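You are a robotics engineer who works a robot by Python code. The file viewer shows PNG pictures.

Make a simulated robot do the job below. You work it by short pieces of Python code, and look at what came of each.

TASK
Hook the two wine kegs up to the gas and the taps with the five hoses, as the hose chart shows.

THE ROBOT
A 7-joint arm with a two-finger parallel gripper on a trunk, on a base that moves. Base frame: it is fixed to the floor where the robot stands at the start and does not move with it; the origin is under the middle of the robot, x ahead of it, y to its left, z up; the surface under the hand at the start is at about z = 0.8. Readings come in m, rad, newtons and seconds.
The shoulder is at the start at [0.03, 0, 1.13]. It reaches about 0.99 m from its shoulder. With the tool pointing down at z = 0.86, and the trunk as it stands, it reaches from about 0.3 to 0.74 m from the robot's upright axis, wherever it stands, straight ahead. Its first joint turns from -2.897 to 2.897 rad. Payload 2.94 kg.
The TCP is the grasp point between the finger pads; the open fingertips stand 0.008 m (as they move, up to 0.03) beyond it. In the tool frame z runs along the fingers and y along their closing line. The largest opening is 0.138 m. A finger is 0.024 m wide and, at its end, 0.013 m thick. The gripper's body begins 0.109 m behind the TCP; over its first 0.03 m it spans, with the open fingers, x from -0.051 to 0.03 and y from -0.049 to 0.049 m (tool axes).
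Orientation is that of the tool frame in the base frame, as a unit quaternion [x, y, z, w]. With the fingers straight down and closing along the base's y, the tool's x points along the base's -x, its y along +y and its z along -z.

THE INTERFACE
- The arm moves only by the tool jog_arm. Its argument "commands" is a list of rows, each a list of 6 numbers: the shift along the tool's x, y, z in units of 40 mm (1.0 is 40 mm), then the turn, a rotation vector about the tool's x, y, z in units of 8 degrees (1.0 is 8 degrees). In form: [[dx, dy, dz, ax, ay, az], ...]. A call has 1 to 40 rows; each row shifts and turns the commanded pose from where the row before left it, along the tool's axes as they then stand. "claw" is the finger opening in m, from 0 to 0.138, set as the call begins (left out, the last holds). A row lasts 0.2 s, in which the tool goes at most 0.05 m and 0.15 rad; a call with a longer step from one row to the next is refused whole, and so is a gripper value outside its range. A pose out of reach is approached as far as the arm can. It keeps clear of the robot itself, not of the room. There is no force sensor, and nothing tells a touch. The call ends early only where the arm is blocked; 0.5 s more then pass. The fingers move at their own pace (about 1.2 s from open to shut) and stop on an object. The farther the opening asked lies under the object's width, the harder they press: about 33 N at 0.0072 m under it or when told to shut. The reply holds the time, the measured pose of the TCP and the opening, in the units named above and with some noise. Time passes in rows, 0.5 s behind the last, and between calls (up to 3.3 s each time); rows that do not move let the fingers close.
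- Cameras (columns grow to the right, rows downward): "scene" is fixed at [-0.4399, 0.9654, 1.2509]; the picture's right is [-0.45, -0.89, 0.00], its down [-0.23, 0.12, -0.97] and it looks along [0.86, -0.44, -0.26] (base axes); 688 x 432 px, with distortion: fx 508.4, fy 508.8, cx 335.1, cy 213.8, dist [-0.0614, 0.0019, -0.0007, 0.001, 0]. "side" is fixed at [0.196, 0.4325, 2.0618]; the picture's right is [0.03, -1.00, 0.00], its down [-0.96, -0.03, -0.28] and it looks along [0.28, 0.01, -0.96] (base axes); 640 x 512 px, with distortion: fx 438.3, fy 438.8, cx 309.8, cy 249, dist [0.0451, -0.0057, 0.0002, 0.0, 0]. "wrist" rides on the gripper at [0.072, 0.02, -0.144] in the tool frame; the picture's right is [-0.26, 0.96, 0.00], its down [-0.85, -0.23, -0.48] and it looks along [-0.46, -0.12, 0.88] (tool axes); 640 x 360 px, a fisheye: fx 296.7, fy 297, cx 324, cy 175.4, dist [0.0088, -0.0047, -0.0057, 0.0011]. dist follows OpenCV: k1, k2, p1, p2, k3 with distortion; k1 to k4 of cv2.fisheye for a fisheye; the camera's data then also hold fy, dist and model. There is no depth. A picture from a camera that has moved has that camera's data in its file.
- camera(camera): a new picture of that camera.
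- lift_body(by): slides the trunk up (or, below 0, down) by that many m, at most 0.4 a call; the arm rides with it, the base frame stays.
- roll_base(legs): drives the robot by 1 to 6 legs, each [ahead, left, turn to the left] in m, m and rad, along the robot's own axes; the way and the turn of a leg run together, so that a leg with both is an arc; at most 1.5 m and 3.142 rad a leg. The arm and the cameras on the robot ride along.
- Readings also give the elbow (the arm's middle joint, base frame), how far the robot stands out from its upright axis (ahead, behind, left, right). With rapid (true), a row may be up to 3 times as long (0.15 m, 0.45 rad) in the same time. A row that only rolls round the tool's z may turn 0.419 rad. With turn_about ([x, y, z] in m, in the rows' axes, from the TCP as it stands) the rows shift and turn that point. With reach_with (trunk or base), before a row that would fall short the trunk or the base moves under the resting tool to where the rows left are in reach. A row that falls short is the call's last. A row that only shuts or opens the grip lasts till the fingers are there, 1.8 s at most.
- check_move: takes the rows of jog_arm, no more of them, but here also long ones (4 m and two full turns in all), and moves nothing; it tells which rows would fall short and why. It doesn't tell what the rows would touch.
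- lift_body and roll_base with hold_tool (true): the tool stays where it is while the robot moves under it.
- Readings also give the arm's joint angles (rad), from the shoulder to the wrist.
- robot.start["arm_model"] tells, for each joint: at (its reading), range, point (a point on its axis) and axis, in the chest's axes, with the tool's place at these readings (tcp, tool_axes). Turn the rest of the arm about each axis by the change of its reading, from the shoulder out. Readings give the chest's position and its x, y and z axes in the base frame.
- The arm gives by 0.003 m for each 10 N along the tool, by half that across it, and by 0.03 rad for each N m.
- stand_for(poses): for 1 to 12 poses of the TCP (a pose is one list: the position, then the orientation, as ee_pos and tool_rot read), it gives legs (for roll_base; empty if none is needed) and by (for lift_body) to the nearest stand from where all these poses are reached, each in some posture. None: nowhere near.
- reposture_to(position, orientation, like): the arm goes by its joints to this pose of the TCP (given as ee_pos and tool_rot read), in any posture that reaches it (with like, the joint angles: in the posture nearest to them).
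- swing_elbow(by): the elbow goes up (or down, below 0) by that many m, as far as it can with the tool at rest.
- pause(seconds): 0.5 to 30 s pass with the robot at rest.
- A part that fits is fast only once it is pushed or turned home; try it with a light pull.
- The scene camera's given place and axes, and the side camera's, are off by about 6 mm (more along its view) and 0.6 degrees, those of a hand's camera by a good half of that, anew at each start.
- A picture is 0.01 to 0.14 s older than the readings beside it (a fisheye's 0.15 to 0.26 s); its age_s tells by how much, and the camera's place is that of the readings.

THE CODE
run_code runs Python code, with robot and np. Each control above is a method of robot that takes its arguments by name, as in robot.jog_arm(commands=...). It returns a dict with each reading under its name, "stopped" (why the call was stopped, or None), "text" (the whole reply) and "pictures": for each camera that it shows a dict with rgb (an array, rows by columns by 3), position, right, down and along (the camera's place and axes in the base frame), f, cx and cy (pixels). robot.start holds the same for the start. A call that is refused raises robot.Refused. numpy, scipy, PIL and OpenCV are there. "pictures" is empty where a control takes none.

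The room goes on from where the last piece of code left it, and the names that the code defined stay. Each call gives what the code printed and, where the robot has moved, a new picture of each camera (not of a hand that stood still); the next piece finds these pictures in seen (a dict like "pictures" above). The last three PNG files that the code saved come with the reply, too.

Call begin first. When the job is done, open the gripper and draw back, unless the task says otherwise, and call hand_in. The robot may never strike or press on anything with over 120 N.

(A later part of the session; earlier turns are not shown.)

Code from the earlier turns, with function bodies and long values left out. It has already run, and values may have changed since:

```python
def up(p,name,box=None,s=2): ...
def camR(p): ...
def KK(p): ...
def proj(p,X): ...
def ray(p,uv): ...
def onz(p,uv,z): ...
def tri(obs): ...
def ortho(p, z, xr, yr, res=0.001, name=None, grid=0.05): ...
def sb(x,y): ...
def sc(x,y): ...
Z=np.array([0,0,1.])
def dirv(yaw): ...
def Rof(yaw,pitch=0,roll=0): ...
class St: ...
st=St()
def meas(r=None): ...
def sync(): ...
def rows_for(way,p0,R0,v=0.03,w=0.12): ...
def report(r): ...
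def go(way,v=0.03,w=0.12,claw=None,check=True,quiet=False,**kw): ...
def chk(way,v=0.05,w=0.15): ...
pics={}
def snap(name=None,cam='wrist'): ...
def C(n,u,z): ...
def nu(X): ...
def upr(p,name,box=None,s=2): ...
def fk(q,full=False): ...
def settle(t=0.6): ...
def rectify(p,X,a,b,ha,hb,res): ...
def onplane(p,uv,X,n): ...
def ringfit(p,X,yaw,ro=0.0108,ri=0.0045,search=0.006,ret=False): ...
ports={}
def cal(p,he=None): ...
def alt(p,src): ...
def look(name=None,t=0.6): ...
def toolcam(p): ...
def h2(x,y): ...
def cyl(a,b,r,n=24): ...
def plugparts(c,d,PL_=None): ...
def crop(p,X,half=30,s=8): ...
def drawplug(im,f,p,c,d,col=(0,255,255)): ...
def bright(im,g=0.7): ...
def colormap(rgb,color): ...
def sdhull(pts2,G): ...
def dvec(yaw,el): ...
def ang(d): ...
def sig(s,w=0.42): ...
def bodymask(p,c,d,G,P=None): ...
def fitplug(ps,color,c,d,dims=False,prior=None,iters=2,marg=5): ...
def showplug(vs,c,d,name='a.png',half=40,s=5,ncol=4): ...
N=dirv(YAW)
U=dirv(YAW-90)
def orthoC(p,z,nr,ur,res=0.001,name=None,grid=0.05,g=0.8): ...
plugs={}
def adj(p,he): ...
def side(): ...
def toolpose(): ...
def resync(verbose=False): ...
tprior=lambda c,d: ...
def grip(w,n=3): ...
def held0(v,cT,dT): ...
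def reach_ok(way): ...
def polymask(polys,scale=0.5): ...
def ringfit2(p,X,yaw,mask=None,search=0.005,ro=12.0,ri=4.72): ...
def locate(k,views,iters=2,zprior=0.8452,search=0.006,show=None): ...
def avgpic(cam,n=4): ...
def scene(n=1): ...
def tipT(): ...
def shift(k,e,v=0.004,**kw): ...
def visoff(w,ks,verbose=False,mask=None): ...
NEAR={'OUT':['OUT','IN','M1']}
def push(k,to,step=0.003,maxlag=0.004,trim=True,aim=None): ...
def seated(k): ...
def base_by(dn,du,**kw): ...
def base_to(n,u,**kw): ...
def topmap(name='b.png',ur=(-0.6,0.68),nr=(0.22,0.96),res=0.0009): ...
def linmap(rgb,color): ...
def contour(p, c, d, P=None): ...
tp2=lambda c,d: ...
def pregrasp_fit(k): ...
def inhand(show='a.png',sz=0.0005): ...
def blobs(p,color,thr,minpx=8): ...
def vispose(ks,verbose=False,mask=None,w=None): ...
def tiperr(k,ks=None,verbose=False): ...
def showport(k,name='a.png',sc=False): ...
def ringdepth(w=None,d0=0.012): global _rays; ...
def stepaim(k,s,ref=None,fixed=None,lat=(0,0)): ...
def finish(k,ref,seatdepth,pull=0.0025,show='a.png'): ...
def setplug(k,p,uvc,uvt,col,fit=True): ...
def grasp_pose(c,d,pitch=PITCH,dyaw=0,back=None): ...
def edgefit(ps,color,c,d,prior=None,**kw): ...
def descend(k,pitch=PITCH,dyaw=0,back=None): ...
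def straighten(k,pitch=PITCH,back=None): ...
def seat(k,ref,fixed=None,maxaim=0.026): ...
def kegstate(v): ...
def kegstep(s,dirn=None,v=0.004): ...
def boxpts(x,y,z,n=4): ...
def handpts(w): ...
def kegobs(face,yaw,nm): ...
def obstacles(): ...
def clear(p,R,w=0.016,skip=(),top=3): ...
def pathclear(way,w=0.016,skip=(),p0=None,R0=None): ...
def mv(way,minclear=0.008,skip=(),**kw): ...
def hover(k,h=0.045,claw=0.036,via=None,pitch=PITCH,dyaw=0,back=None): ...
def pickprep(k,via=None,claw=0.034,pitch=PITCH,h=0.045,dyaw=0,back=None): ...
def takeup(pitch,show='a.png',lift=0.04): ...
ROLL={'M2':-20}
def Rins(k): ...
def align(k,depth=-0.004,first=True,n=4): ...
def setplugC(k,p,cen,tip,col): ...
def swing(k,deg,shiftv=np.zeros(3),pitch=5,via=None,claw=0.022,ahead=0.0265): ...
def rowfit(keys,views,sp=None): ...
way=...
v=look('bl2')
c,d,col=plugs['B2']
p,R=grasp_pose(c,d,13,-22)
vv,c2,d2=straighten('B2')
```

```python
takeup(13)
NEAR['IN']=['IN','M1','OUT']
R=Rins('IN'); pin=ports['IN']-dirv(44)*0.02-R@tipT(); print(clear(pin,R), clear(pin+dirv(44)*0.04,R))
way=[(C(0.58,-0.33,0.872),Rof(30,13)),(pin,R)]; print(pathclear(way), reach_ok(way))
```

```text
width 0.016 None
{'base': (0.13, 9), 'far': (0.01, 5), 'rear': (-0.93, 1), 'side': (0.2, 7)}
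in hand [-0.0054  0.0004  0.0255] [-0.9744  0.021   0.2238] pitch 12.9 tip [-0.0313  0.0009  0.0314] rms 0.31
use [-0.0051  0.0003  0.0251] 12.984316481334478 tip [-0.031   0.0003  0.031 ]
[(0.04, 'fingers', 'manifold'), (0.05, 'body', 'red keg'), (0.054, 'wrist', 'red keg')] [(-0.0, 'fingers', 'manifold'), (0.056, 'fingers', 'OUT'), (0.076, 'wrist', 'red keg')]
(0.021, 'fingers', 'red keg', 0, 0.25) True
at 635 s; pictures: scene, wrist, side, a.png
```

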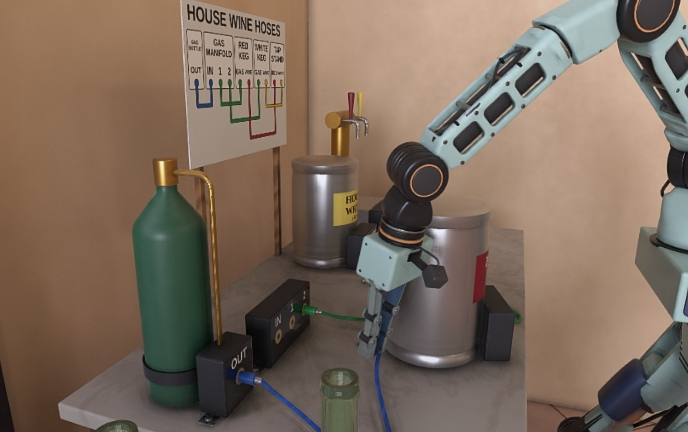

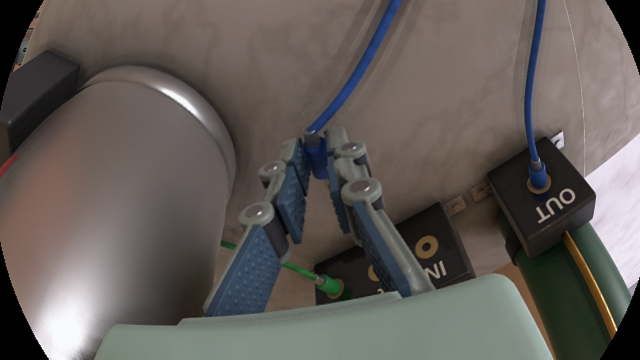

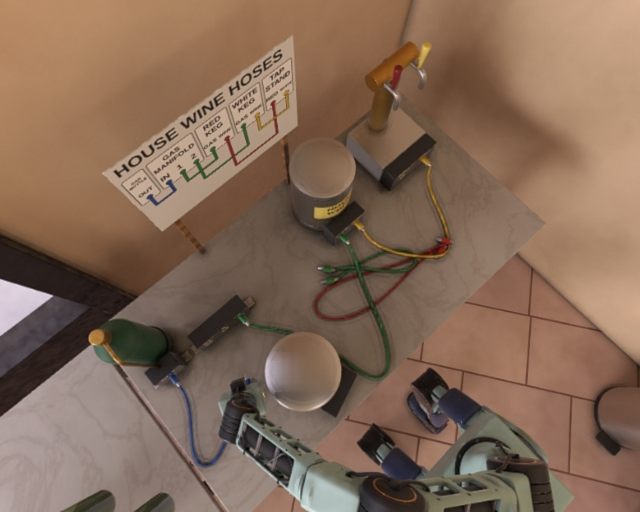

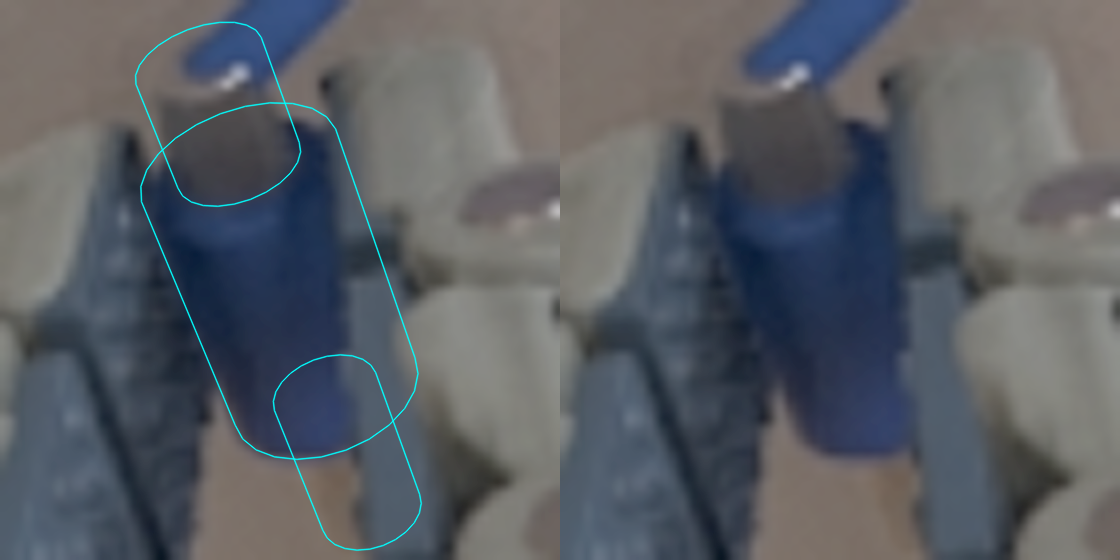

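```python
mv(way,v=0.02); align('IN'); w=showport('IN')
```

```text
clear (0.021, 'fingers', 'red keg', 0, 0.25)
t=636.9 pos [0.2305 0.6704 0.8649] err mm [ 0.1 -1.2 -3.4] rot err deg [ 0.21  0.09 -0.19] w 0.016 q [-0.57  0.98 -0.14  1.22  0.01  0.74  0.52] 
  rings [('IN', 0.28, [0.7, -1.3], [0.2, -0.3])]
 tip [-13.6   1.2  -0.6] est [-13.6   1.2  -0.6] ang [-0.1 -0.2]
 tip [-11.4   0.4  -0.3] est [-11.5   0.2  -0.2] ang [-0.1 -0.3]
 tip [-9.2 -0.6  1. ] est [-9.1 -0.2  0.3] ang [-0.2 -0.3]
 tip [-6.6 -0.4 -0.3] est [-6.5 -0.1 -0.1] ang [-0.1 -0.3]
 tip [-4.3 -0.  -0.6] est [-4.1 -0.  -0.1] ang [-0.1 -0.2]
at 644 s; pictures: scene, wrist, side, a.png
```

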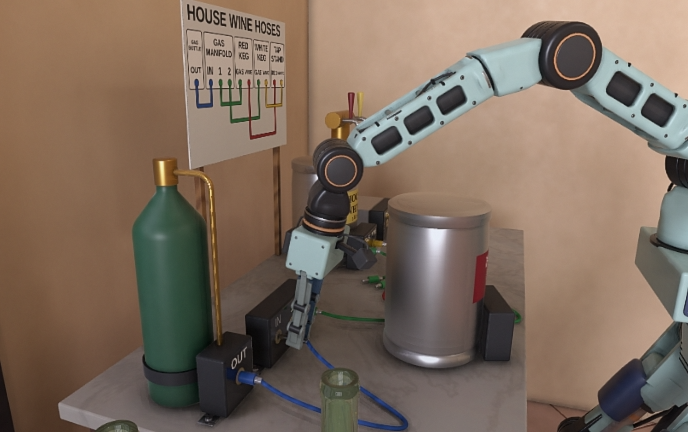

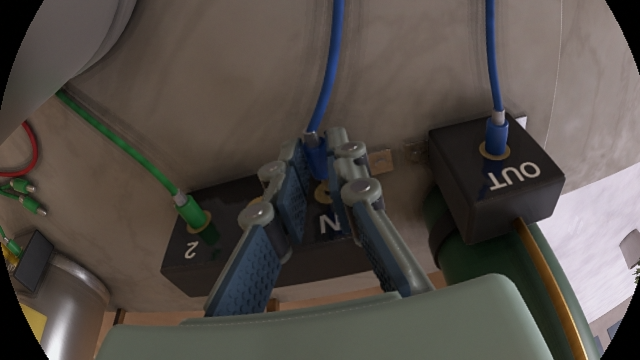

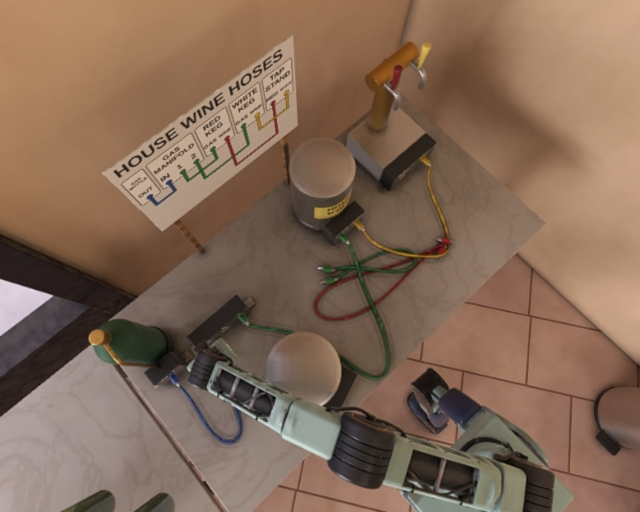

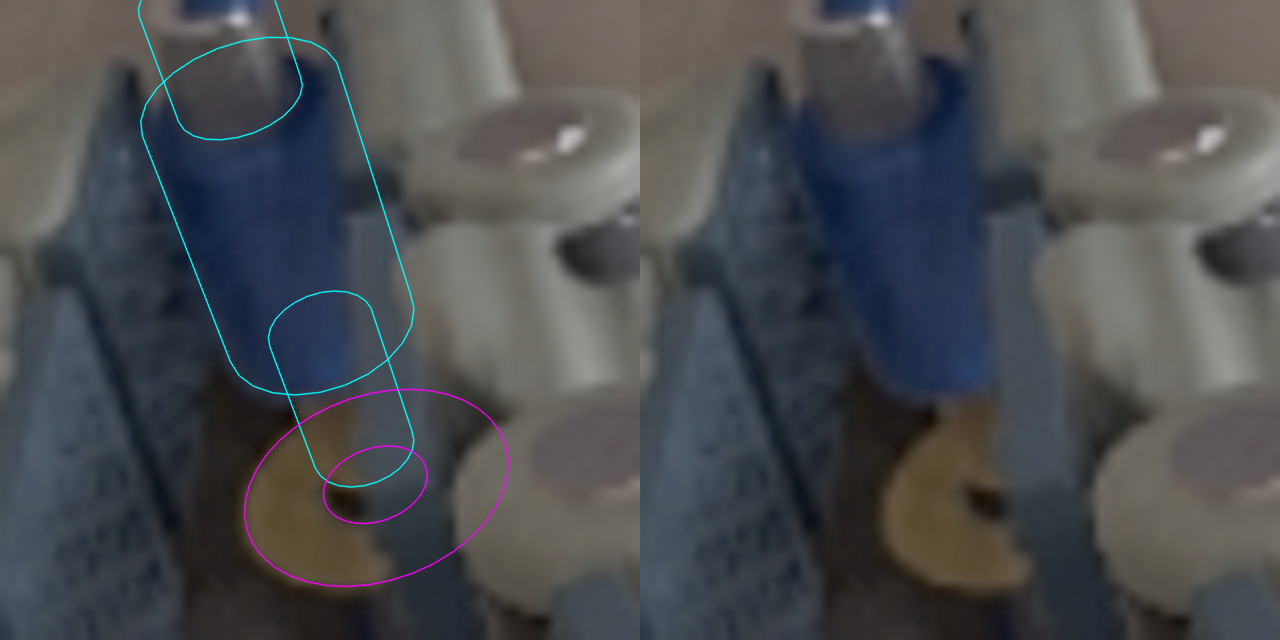

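```python
ok=seat('IN',['IN','OUT','M2']); print(ok); w=showport('IN')
```

```text
aim -0.8 ring -0.1 (0.98) tip [-0.   0.2 -0.3] ray -0.3 ang [-0.2 -0.4] w 0.016 
 aim 2.5 ring 1.8 (0.96) tip [ 2.5  0.  -0.4] ray 2.1 ang [-0.3 -0.4] w 0.016 
 aim 5.8 ring 3.4 (0.95) tip [3.9 1.  0.1] ray 4.0 ang [-0.3 -0.6] w 0.016 
 aim 8.8 ring 6.9 (0.96) tip [ 7.2 -0.1 -1.3] ray 6.0 ang [-0.2 -0.7] w 0.016 
 aim 11.8 ring 8.3 (0.96) tip [ 9.7  1.1 -0.2] ray 9.5 ang [-0.3 -0.8] w 0.016 
 aim 14.8 ring 9.8 (0.96) tip [10.5  0.9 -0.7] ray 9.8 ang [-0.3 -1. ] w 0.016 
 aim 17.8 ring 13.7 (0.97) tip [14.3  0.8 -0.8] ray 13.5 ang [-0.4 -1. ] w 0.016 
 aim 20.8 ring 14.1 (0.97) tip [14.6  0.5 -1. ] ray 13.6 ang [-0.3 -1.2] w 0.016 
at stop
True
at 652 s; pictures: scene, wrist, side, a.png
```

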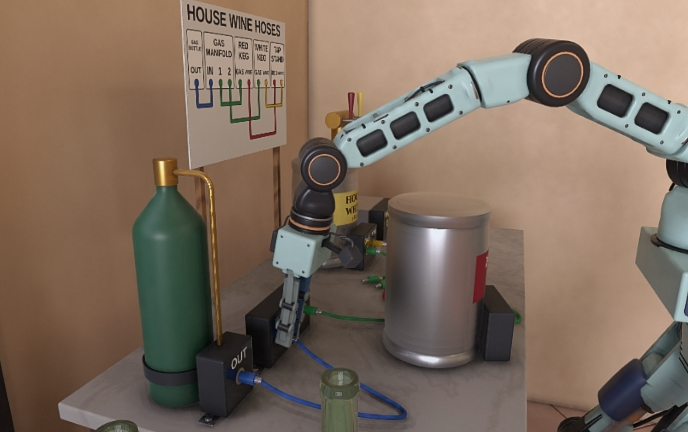

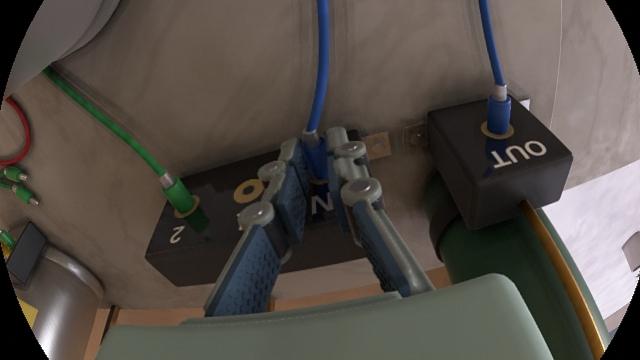

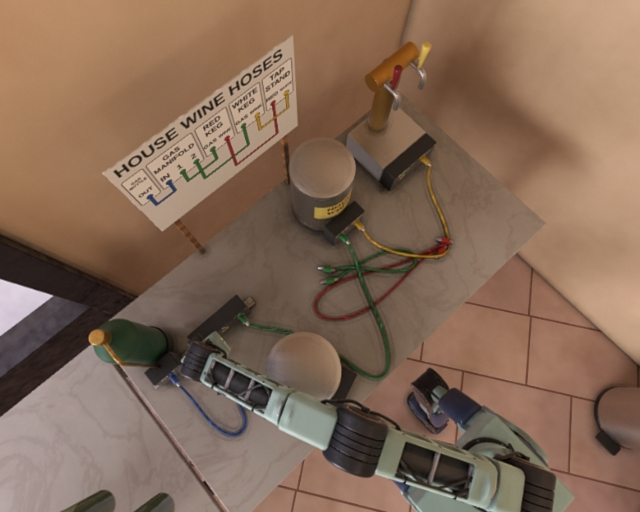

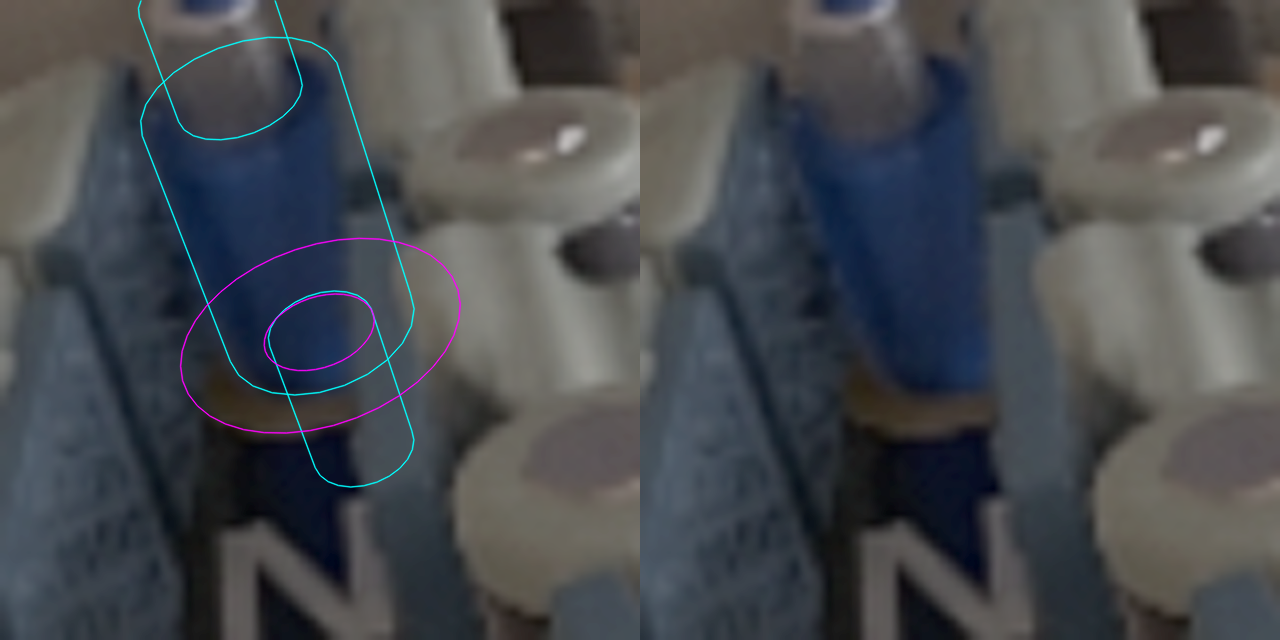

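```python
finish('IN',['IN','M1','OUT','M2'],0.0143)
```

```text
aim 11.8 ring 13.9 (0.97) tip [14.7 -0.1 -0.9] ray 13.8 ang [-0.2 -0.2] w 0.016 
 aim 16.3 ring 13.9 (0.97) tip [14.9  0.1 -1.1] ray 13.8 ang [-0.2 -0.6] w 0.016 
 aim 14.3 ring 13.9 (0.97) tip [14.9  0.  -1.1] ray 13.8 ang [-0.3 -0.5] w 0.016 
width 0.0334 None
at 660 s; pictures: scene, wrist, side, a.png
```

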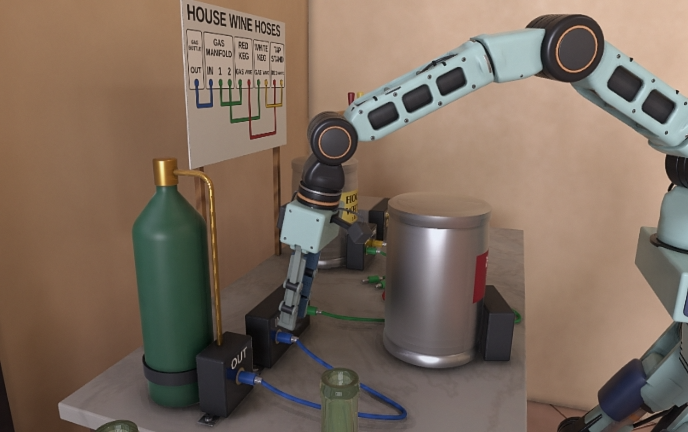

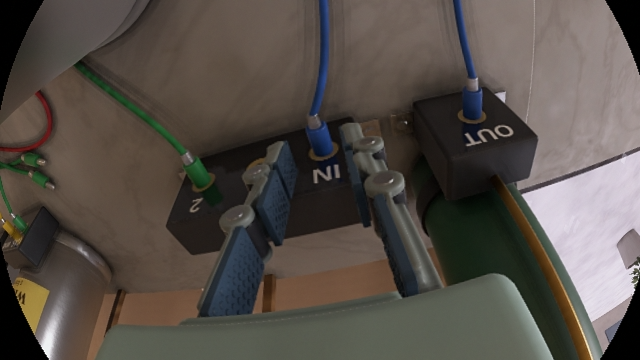

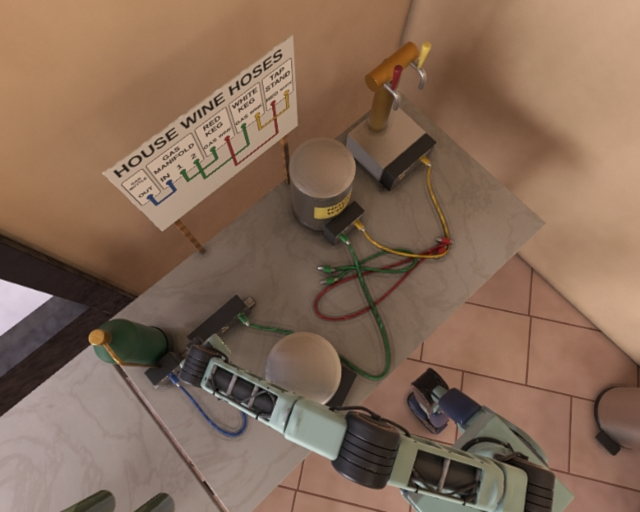

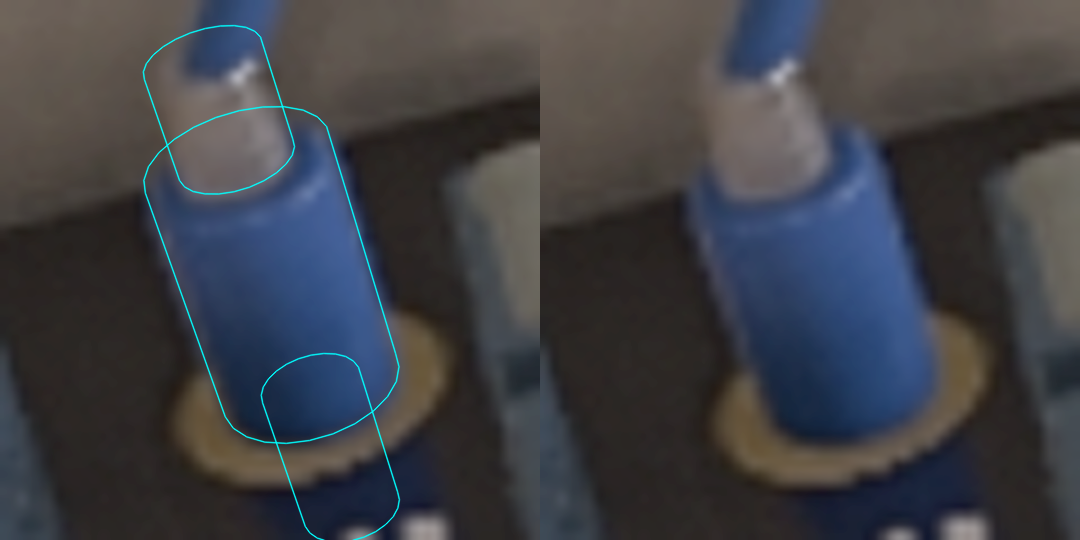

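```python
topmap('a.png',(-0.5,0.6),(0.26,0.85),0.001)
```

```text
at 660 s; pictures: a.png
```

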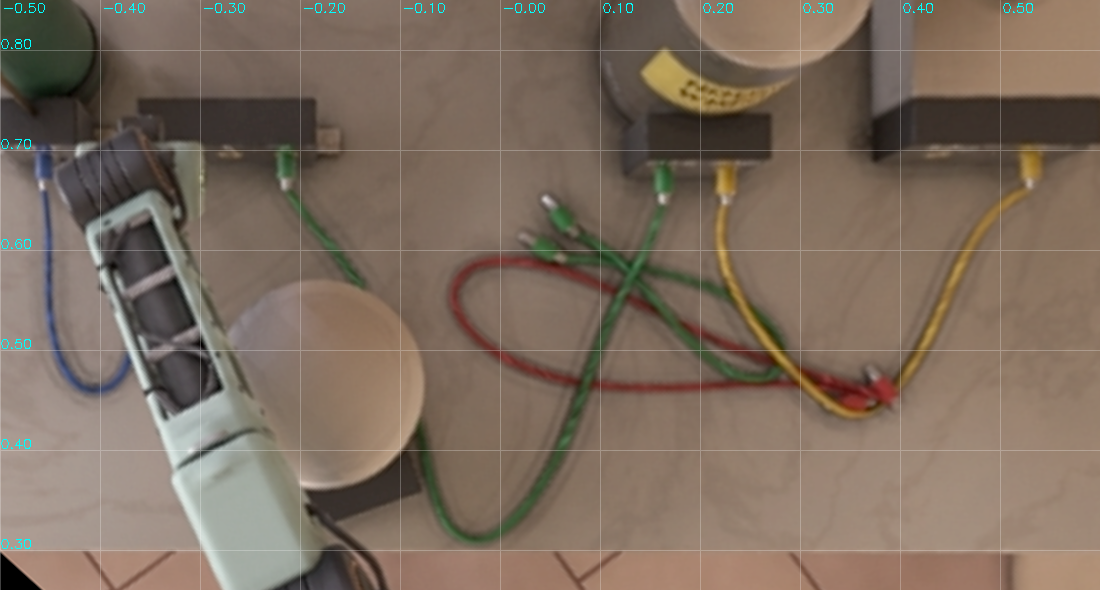

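```python
way=[(C(0.645,-0.32,0.99),Rof(44,5)),(C(0.63,-0.18,1.0),Rof(50,5)),(C(0.62,-0.02,0.99),Rof(70,8)),(C(0.635,0.02,0.92),Rof(80,10))]
print(pathclear(way,0.034),reach_ok(way))
mv(way); resync(); v=look('sg'); orthoC(v,0.8083,(0.52,0.72),(-0.04,0.2),0.0003,'a.png',0.02)
```

```text
(0.02, 'fingers', 'manifold', 0, 0.17) True
clear (0.02, 'fingers', 'manifold', 0, 0.17)
t=664.2 pos [0.4675 0.4259 0.9213] err mm [-3.2 -0.8  1.3] rot err deg [ 0.19  0.14 -0.17] w 0.0334 q [ 0.21  0.75  0.11  1.47  0.07  0.8  -0.79]
at 665 s; pictures: scene, wrist, side, a.png
```

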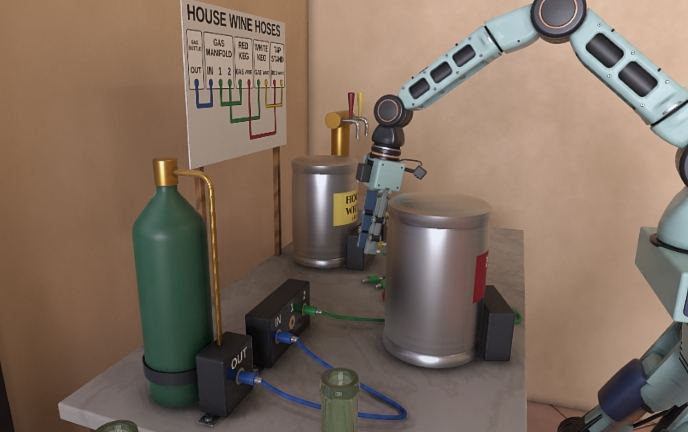

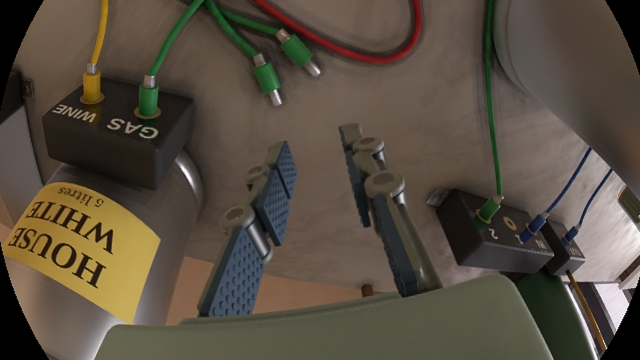

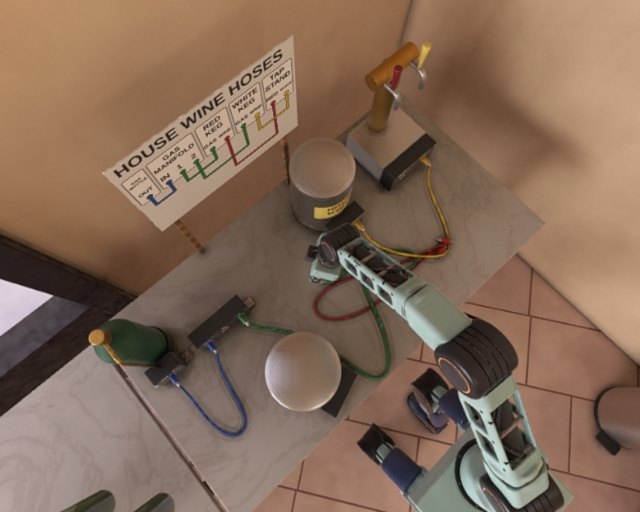

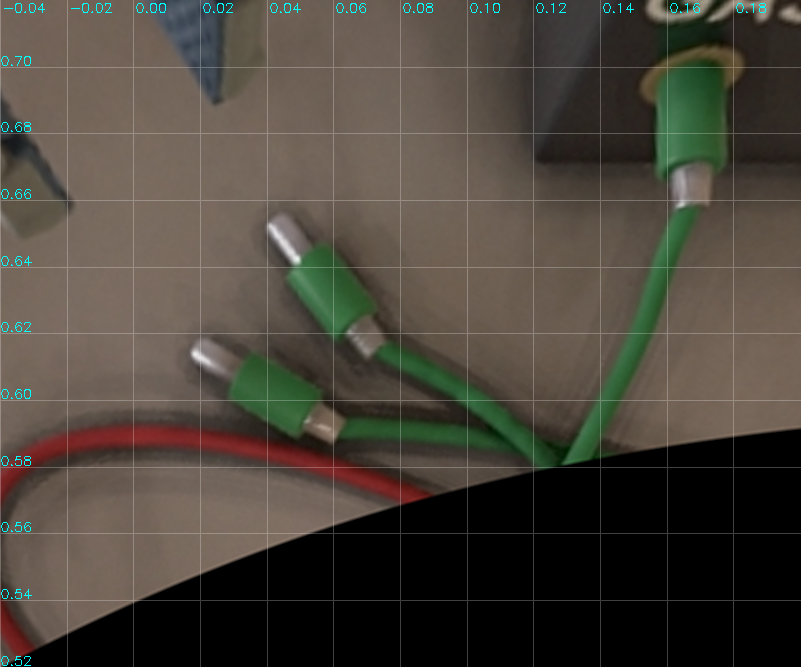

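```python
setplugC('SF',pics['sg'],(0.6325,0.0592),(0.6545,0.043),'green')
setplugC('SG',pics['sg'],(0.6015,0.0425),(0.616,0.019),'green')
swing('SF',0,N*0.025-U*0.008)
```

```text
SF [0.6316 0.0599 0.8082] [80.6 -4.6] 0.22
SG [0.6013 0.0432 0.8082] [101.7  -5.6] 0.27
clear (0.039, 'fingers', 'white keg block', 0, 1.0)
t=666.3 pos [0.5015 0.4168 0.868 ] err mm [ 1.6 -3.  -2.5] rot err deg [-0.04  0.01  0.06] w 0.0214 q [ 0.19  0.93  0.06  1.28  0.01  0.88 -0.79] 
[0.6324 0.0597 0.8081] (np.float64(82.21715751484366), np.float64(-2.204762441585577)) 0.24296423197778255
clear (0.042, 'fingers', 'white keg block', 1, 1.0)
t=668.7 pos [0.5001 0.4198 0.8304] err mm [ 0.4 -0.9 -0.1] rot err deg [-0.36  0.13 -0.25] w 0.0214 q [ 0.18  1.    0.07  1.26  0.    0.83 -0.8 ] 
width 0.0078 None
clear (0.045, 'fingers', 'white keg block', 0, 0.5)
t=671.5 pos [0.5125 0.4428 0.8312] err mm [ 0.4 -1.   0.2] rot err deg [-0.52  0.14 -0.25] w 0.0078 q [ 0.16  1.06  0.06  1.12  0.    0.9  -0.78] 
width 0.0285 None
[0.6583 0.0518 0.8082] (np.float64(81.78806360682762), np.float64(-1.8411778200801407)) 0.25929511563352475
at 675 s; pictures: scene, wrist, side, a.png, b.png
```

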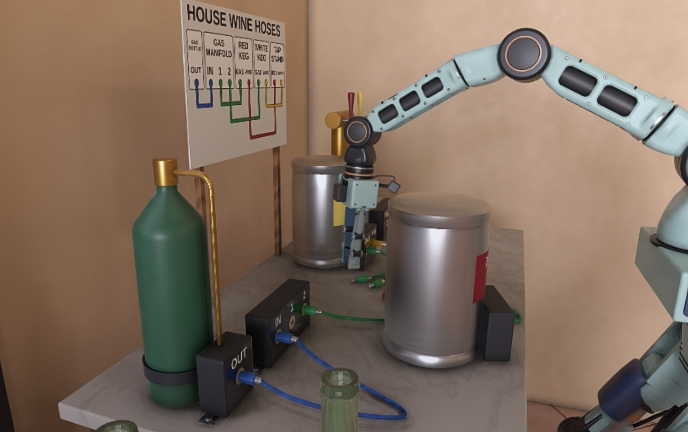

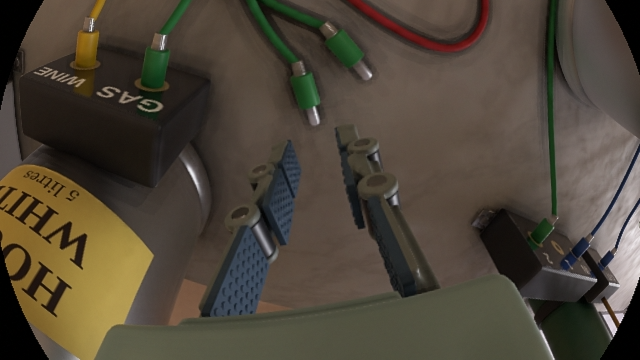

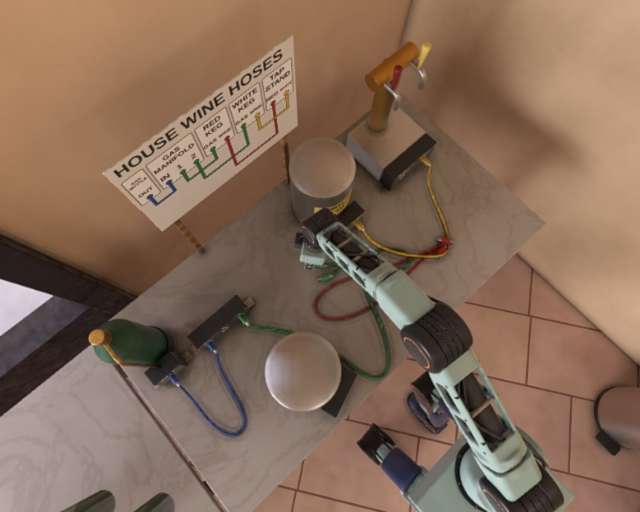

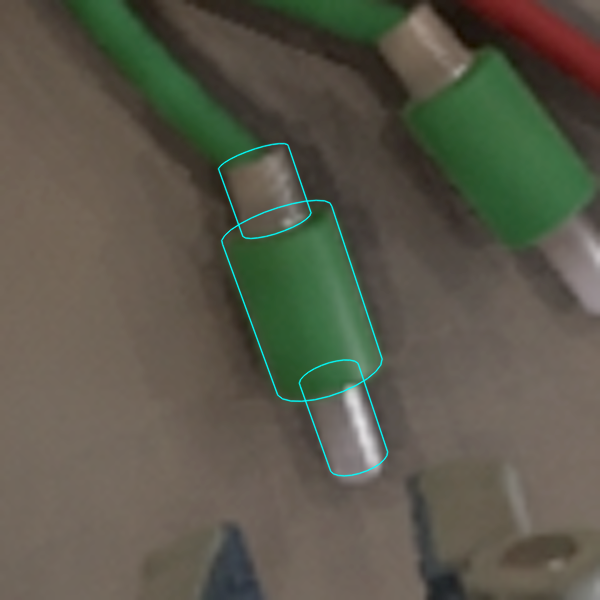

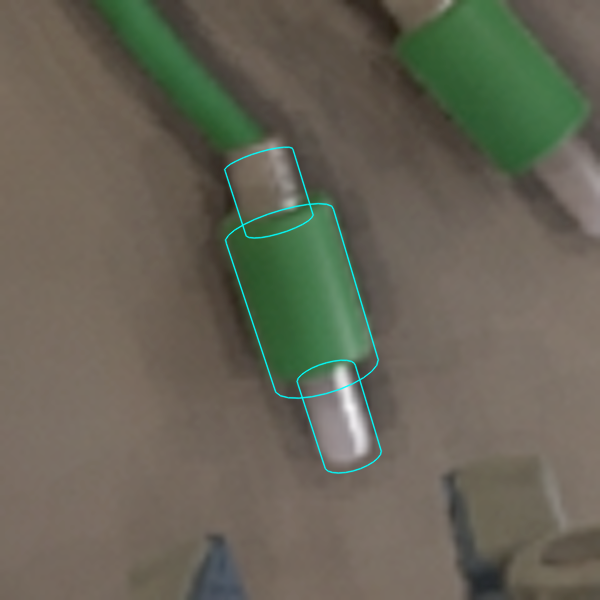

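```python
v=pics['s_SF']; orthoC(v,0.8083,(0.58,0.72),(-0.02,0.14),0.0002,'a.png',0.02)
```

```text
at 675 s; pictures: a.png
```

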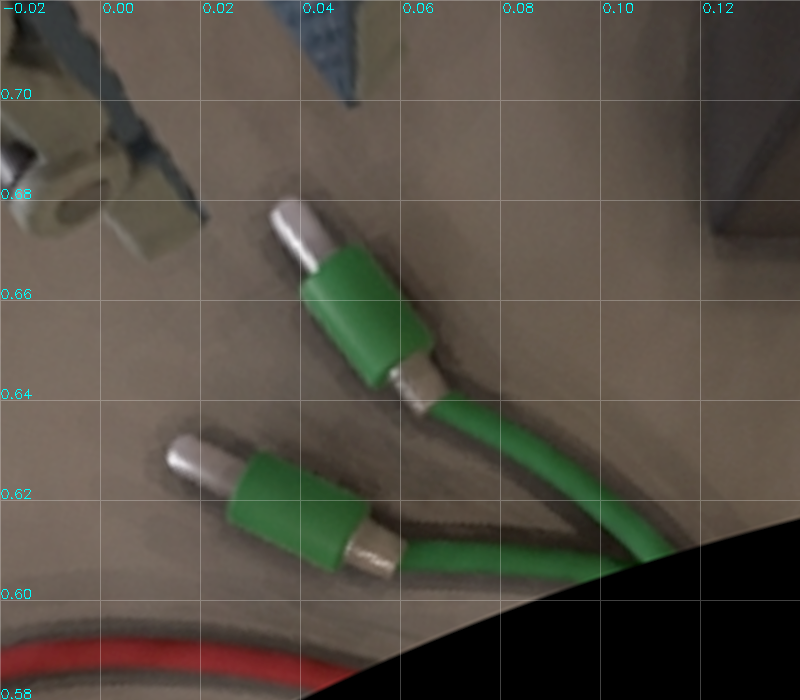

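```python
pickprep('SF',claw=0.028,pitch=13)
```

```text
clear (0.03, 'fingers', 'white keg block', 0, 1.0)
t=675.7 pos [0.5079 0.4105 0.875 ] err mm [-0.2 -0.2 -1.6] rot err deg [-0.14 -0.19 -0.06] w 0.0285 q [ 0.31  0.87  0.15  1.4   0.08  0.73 -0.92] 
SF moved [-1.6  0.4 -0.1] [81.7 -1.1] was [81.8 -1.8] 0.201
clear [(0.029, 'fingers', 'white keg block'), (0.053, 'body', 'white keg block'), (0.057, 'body', 'white keg')]
t=678.6 pos [0.5063 0.4066 0.8334] err mm [-0.9 -2.7  1.8] rot err deg [-0.13 -0.03  0.04] w 0.0285 q [ 0.3   0.93  0.13  1.42  0.1   0.65 -0.95] 
pre-grasp in tool [-0.0063  0.0011  0.026 ] [-0.9736  0.0544  0.2217] pitch 12.8 rms 0.0
at 679 s; pictures: scene, wrist, side, a.png
```

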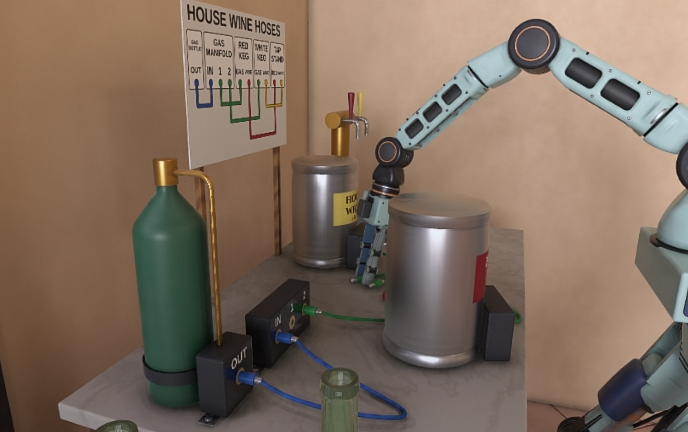

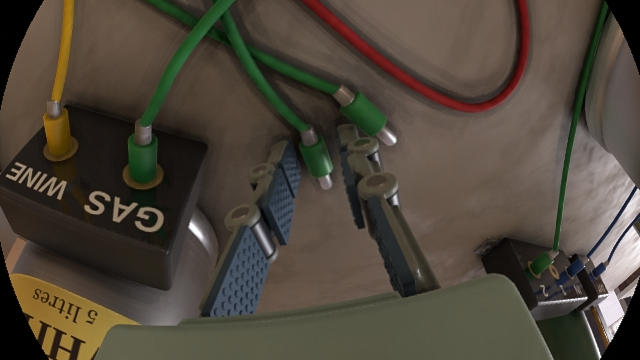

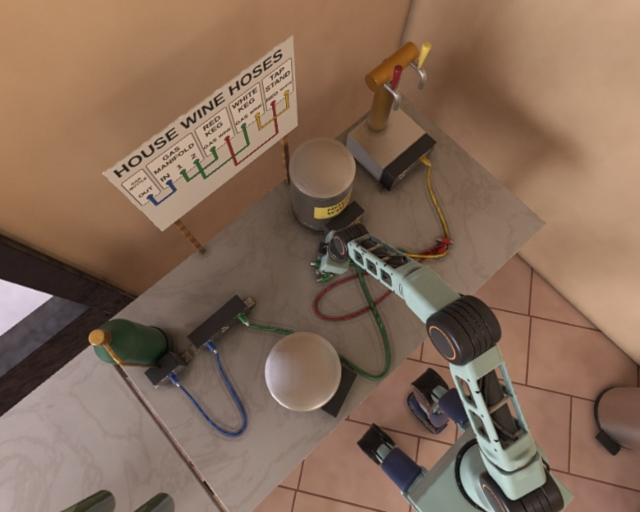

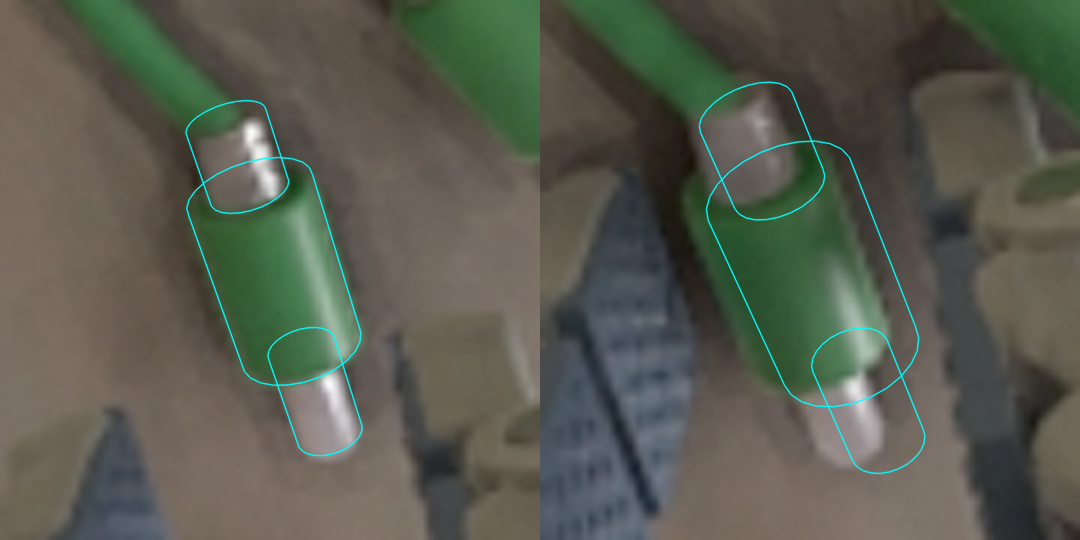

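```python
vv,c2,d2=straighten('SF'); showplug([vv],c2,d2,'a.png',45,8)
```

```text
width 0.0245 None
width 0.0164 None
width 0.0302 None
pre-grasp in tool [-0.0026  0.0001  0.0253] [-0.9707  0.0118  0.2399] pitch 13.9 rms 0.28
at 684 s; pictures: scene, wrist, side, a.png
```

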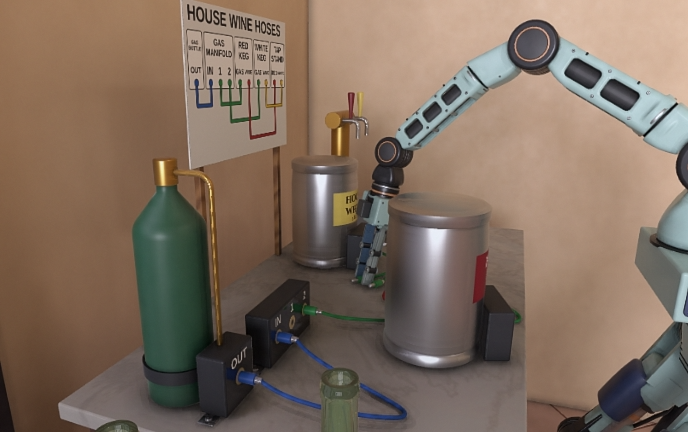

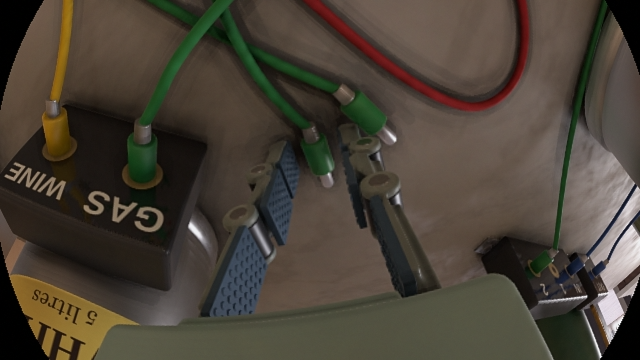

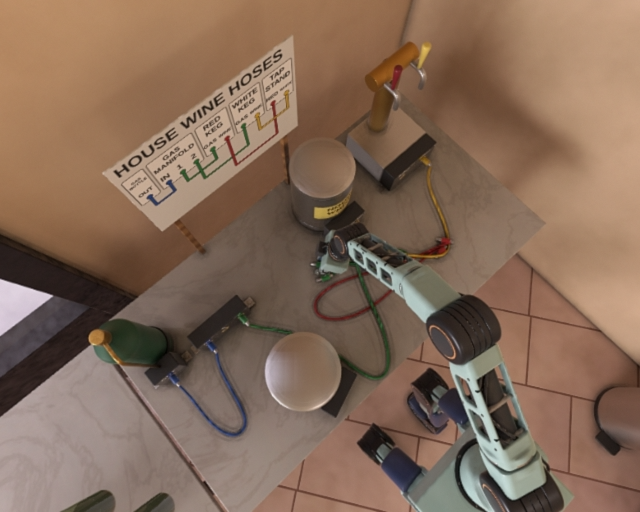

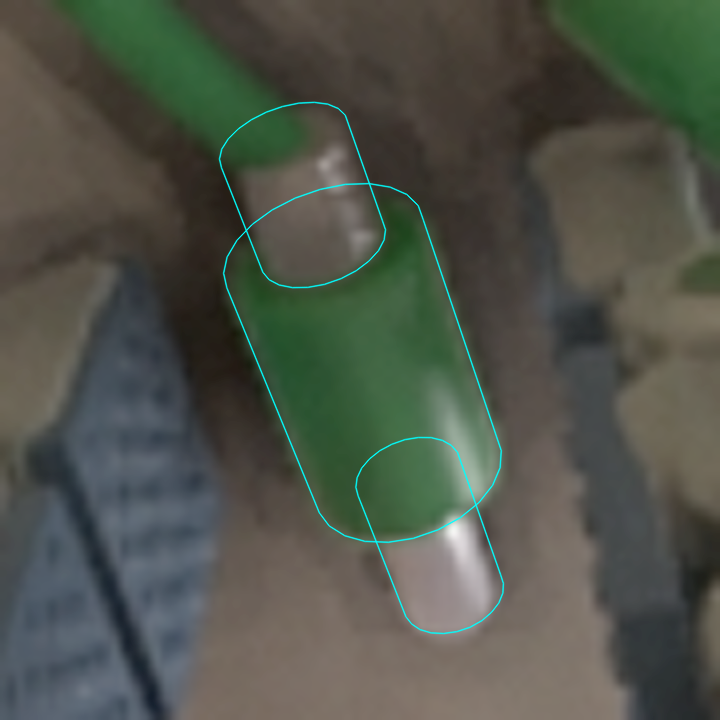

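```python
go((st.p-dirv(81.7)*0.002,None),v=0.004,quiet=True); look('d_SF'); vv,c2,d2=pregrasp_fit('SF')
takeup(13)
NEAR['M1']=['M1','IN','M2']
for rl in (0,8,15,20,25):
    ROLL['M1']=rl; R=Rins('M1'); pin=ports['M1']-dirv(44)*0.016-R@tipT(); print(rl,clear(pin,R), clear(pin+dirv(44)*0.03,R,0.034,top=2))
```

```text
pre-grasp in tool [-0.0039  0.0007  0.0258] [-0.9726  0.0041  0.2326] pitch 13.5 rms 0.33
width 0.0158 None
{'base': (0.01, 9), 'far': (-0.1, 5), 'rear': (-0.72, 2), 'side': (0.01, 9)}
in hand [-0.004   0.0002  0.0258] [-0.9727 -0.0003  0.232 ] pitch 13.4 tip [-0.0298  0.0002  0.032 ] rms 0.29
use [-0.0037  0.0003  0.0254] 13.104406593935943 tip [-0.0295  0.0003  0.0315]
0 [(0.012, 'camera', 'red keg'), (0.025, 'body', 'red keg'), (0.029, 'flange', 'red keg')] [(0.004, 'fingers', 'manifold'), (0.029, 'camera', 'red keg')]
8 [(-0.007, 'camera', 'red keg'), (0.014, 'flange', 'red keg'), (0.017, 'wrist', 'red keg')] [(0.004, 'fingers', 'manifold'), (0.012, 'camera', 'red keg')]
15 [(-0.022, 'camera', 'red keg'), (0.004, 'flange', 'red keg'), (0.007, 'wrist', 'red keg')] [(-0.0, 'camera', 'red keg'), (0.004, 'fingers', 'manifold')]
20 [(-0.032, 'camera', 'red keg'), (-0.0, 'flange', 'red keg'), (0.0, 'wrist', 'red keg')] [(-0.008, 'camera', 'red keg'), (0.004, 'fingers', 'manifold')]
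25 [(-0.04, 'camera', 'red keg'), (-0.006, 'wrist', 'red keg'), (-0.001, 'flange', 'red keg')] [(-0.014, 'camera', 'red keg'), (0.004, 'fingers', 'manifold')]
at 689 s; pictures: scene, wrist, side, a.png
```

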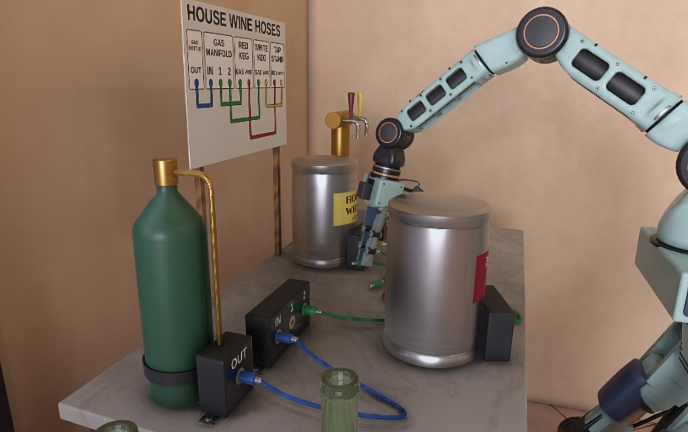

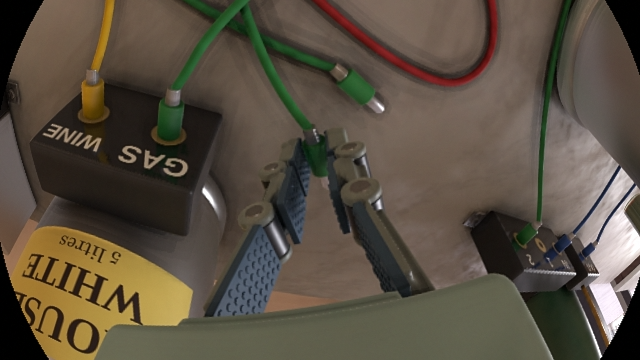

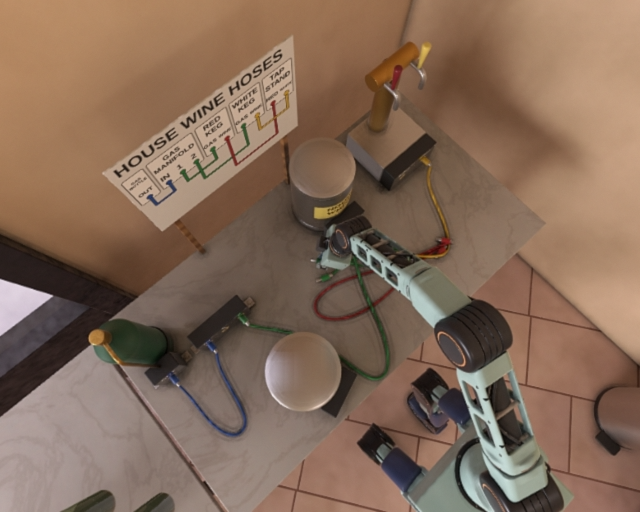

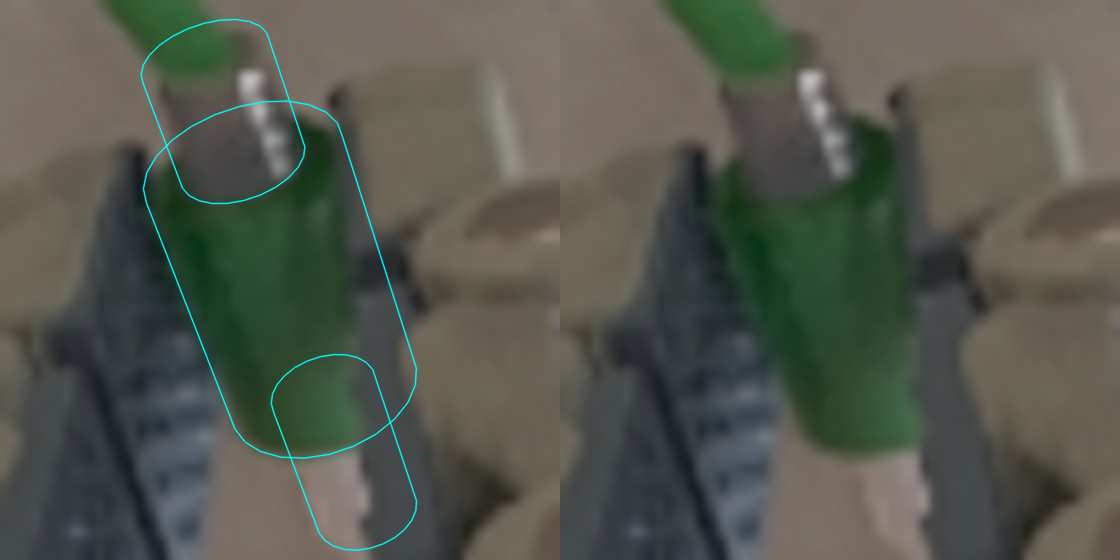

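```python
ROLL['M1']=-12; R=Rins('M1'); pin=ports['M1']-dirv(44)*0.018-R@tipT(); print(clear(pin,R))
way=[(C(0.66,-0.02,0.87),Rof(95,13)),(C(0.655,-0.11,0.885),Rof(100,13))]
mv(way,v=0.012); topmap('a.png',(-0.5,0.6),(0.26,0.85),0.001)
```

```text
[(0.036, 'fingers', 'manifold'), (0.039, 'camera', 'red keg'), (0.043, 'body', 'red keg')]
clear (0.046, 'fingers', 'white keg block', 0, 0.17)
t=692.4 pos [0.3954 0.5348 0.8845] err mm [ 0.6  0.7 -0.5] rot err deg [-0.3   0.14 -0.02] w 0.0158 q [ 0.08  0.88  0.21  1.35  0.02  0.78 -0.94]
at 692 s; pictures: scene, wrist, side, a.png
```

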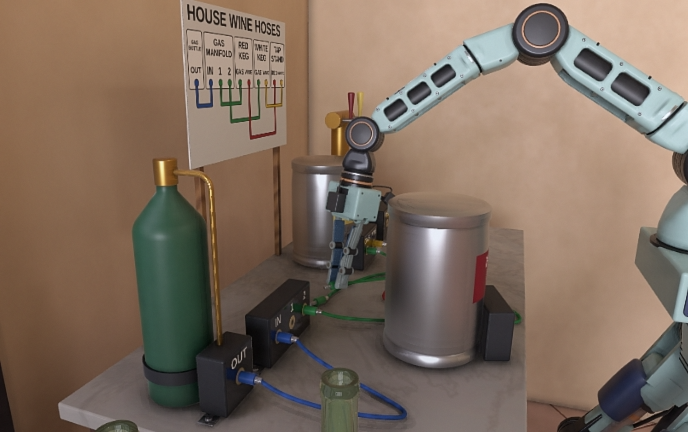

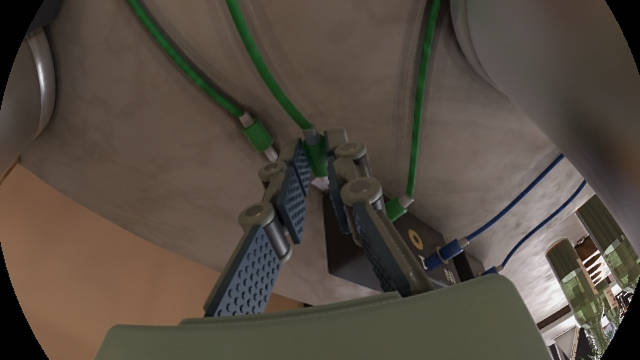

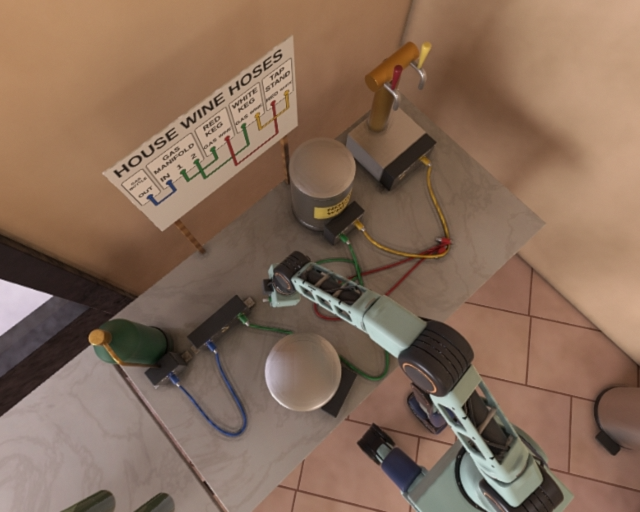

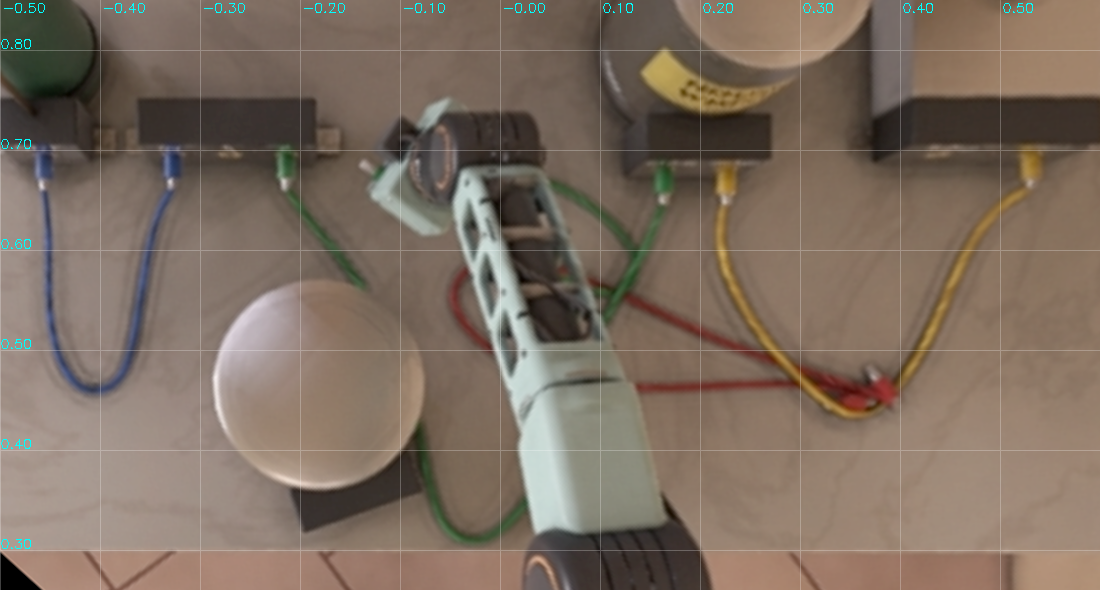

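```python
way=[(C(0.68,-0.12,0.97),Rof(95,10)),(C(0.675,-0.19,1.0),Rof(75,8,-4)),(C(0.65,-0.27,0.99),Rof(48,8,-10))]
print(pathclear(way+[(pin+Z*0.05,R),(pin,R)]))
mv(way,v=0.015); topmap('a.png',(-0.5,0.6),(0.26,0.85),0.001)
```

```text
(0.036, 'fingers', 'manifold', 3, 1.0)
clear (0.053, 'fingers', 'manifold', 0, 0.5)
t=696.4 pos [0.2806 0.6448 0.991 ] err mm [ 0.6 -0.9  1. ] rot err deg [-0.07  0.21 -0.01] w 0.0158 q [-0.52  0.92 -0.16  0.94 -0.09  1.22  0.39]
at 696 s; pictures: scene, wrist, side, a.png
```

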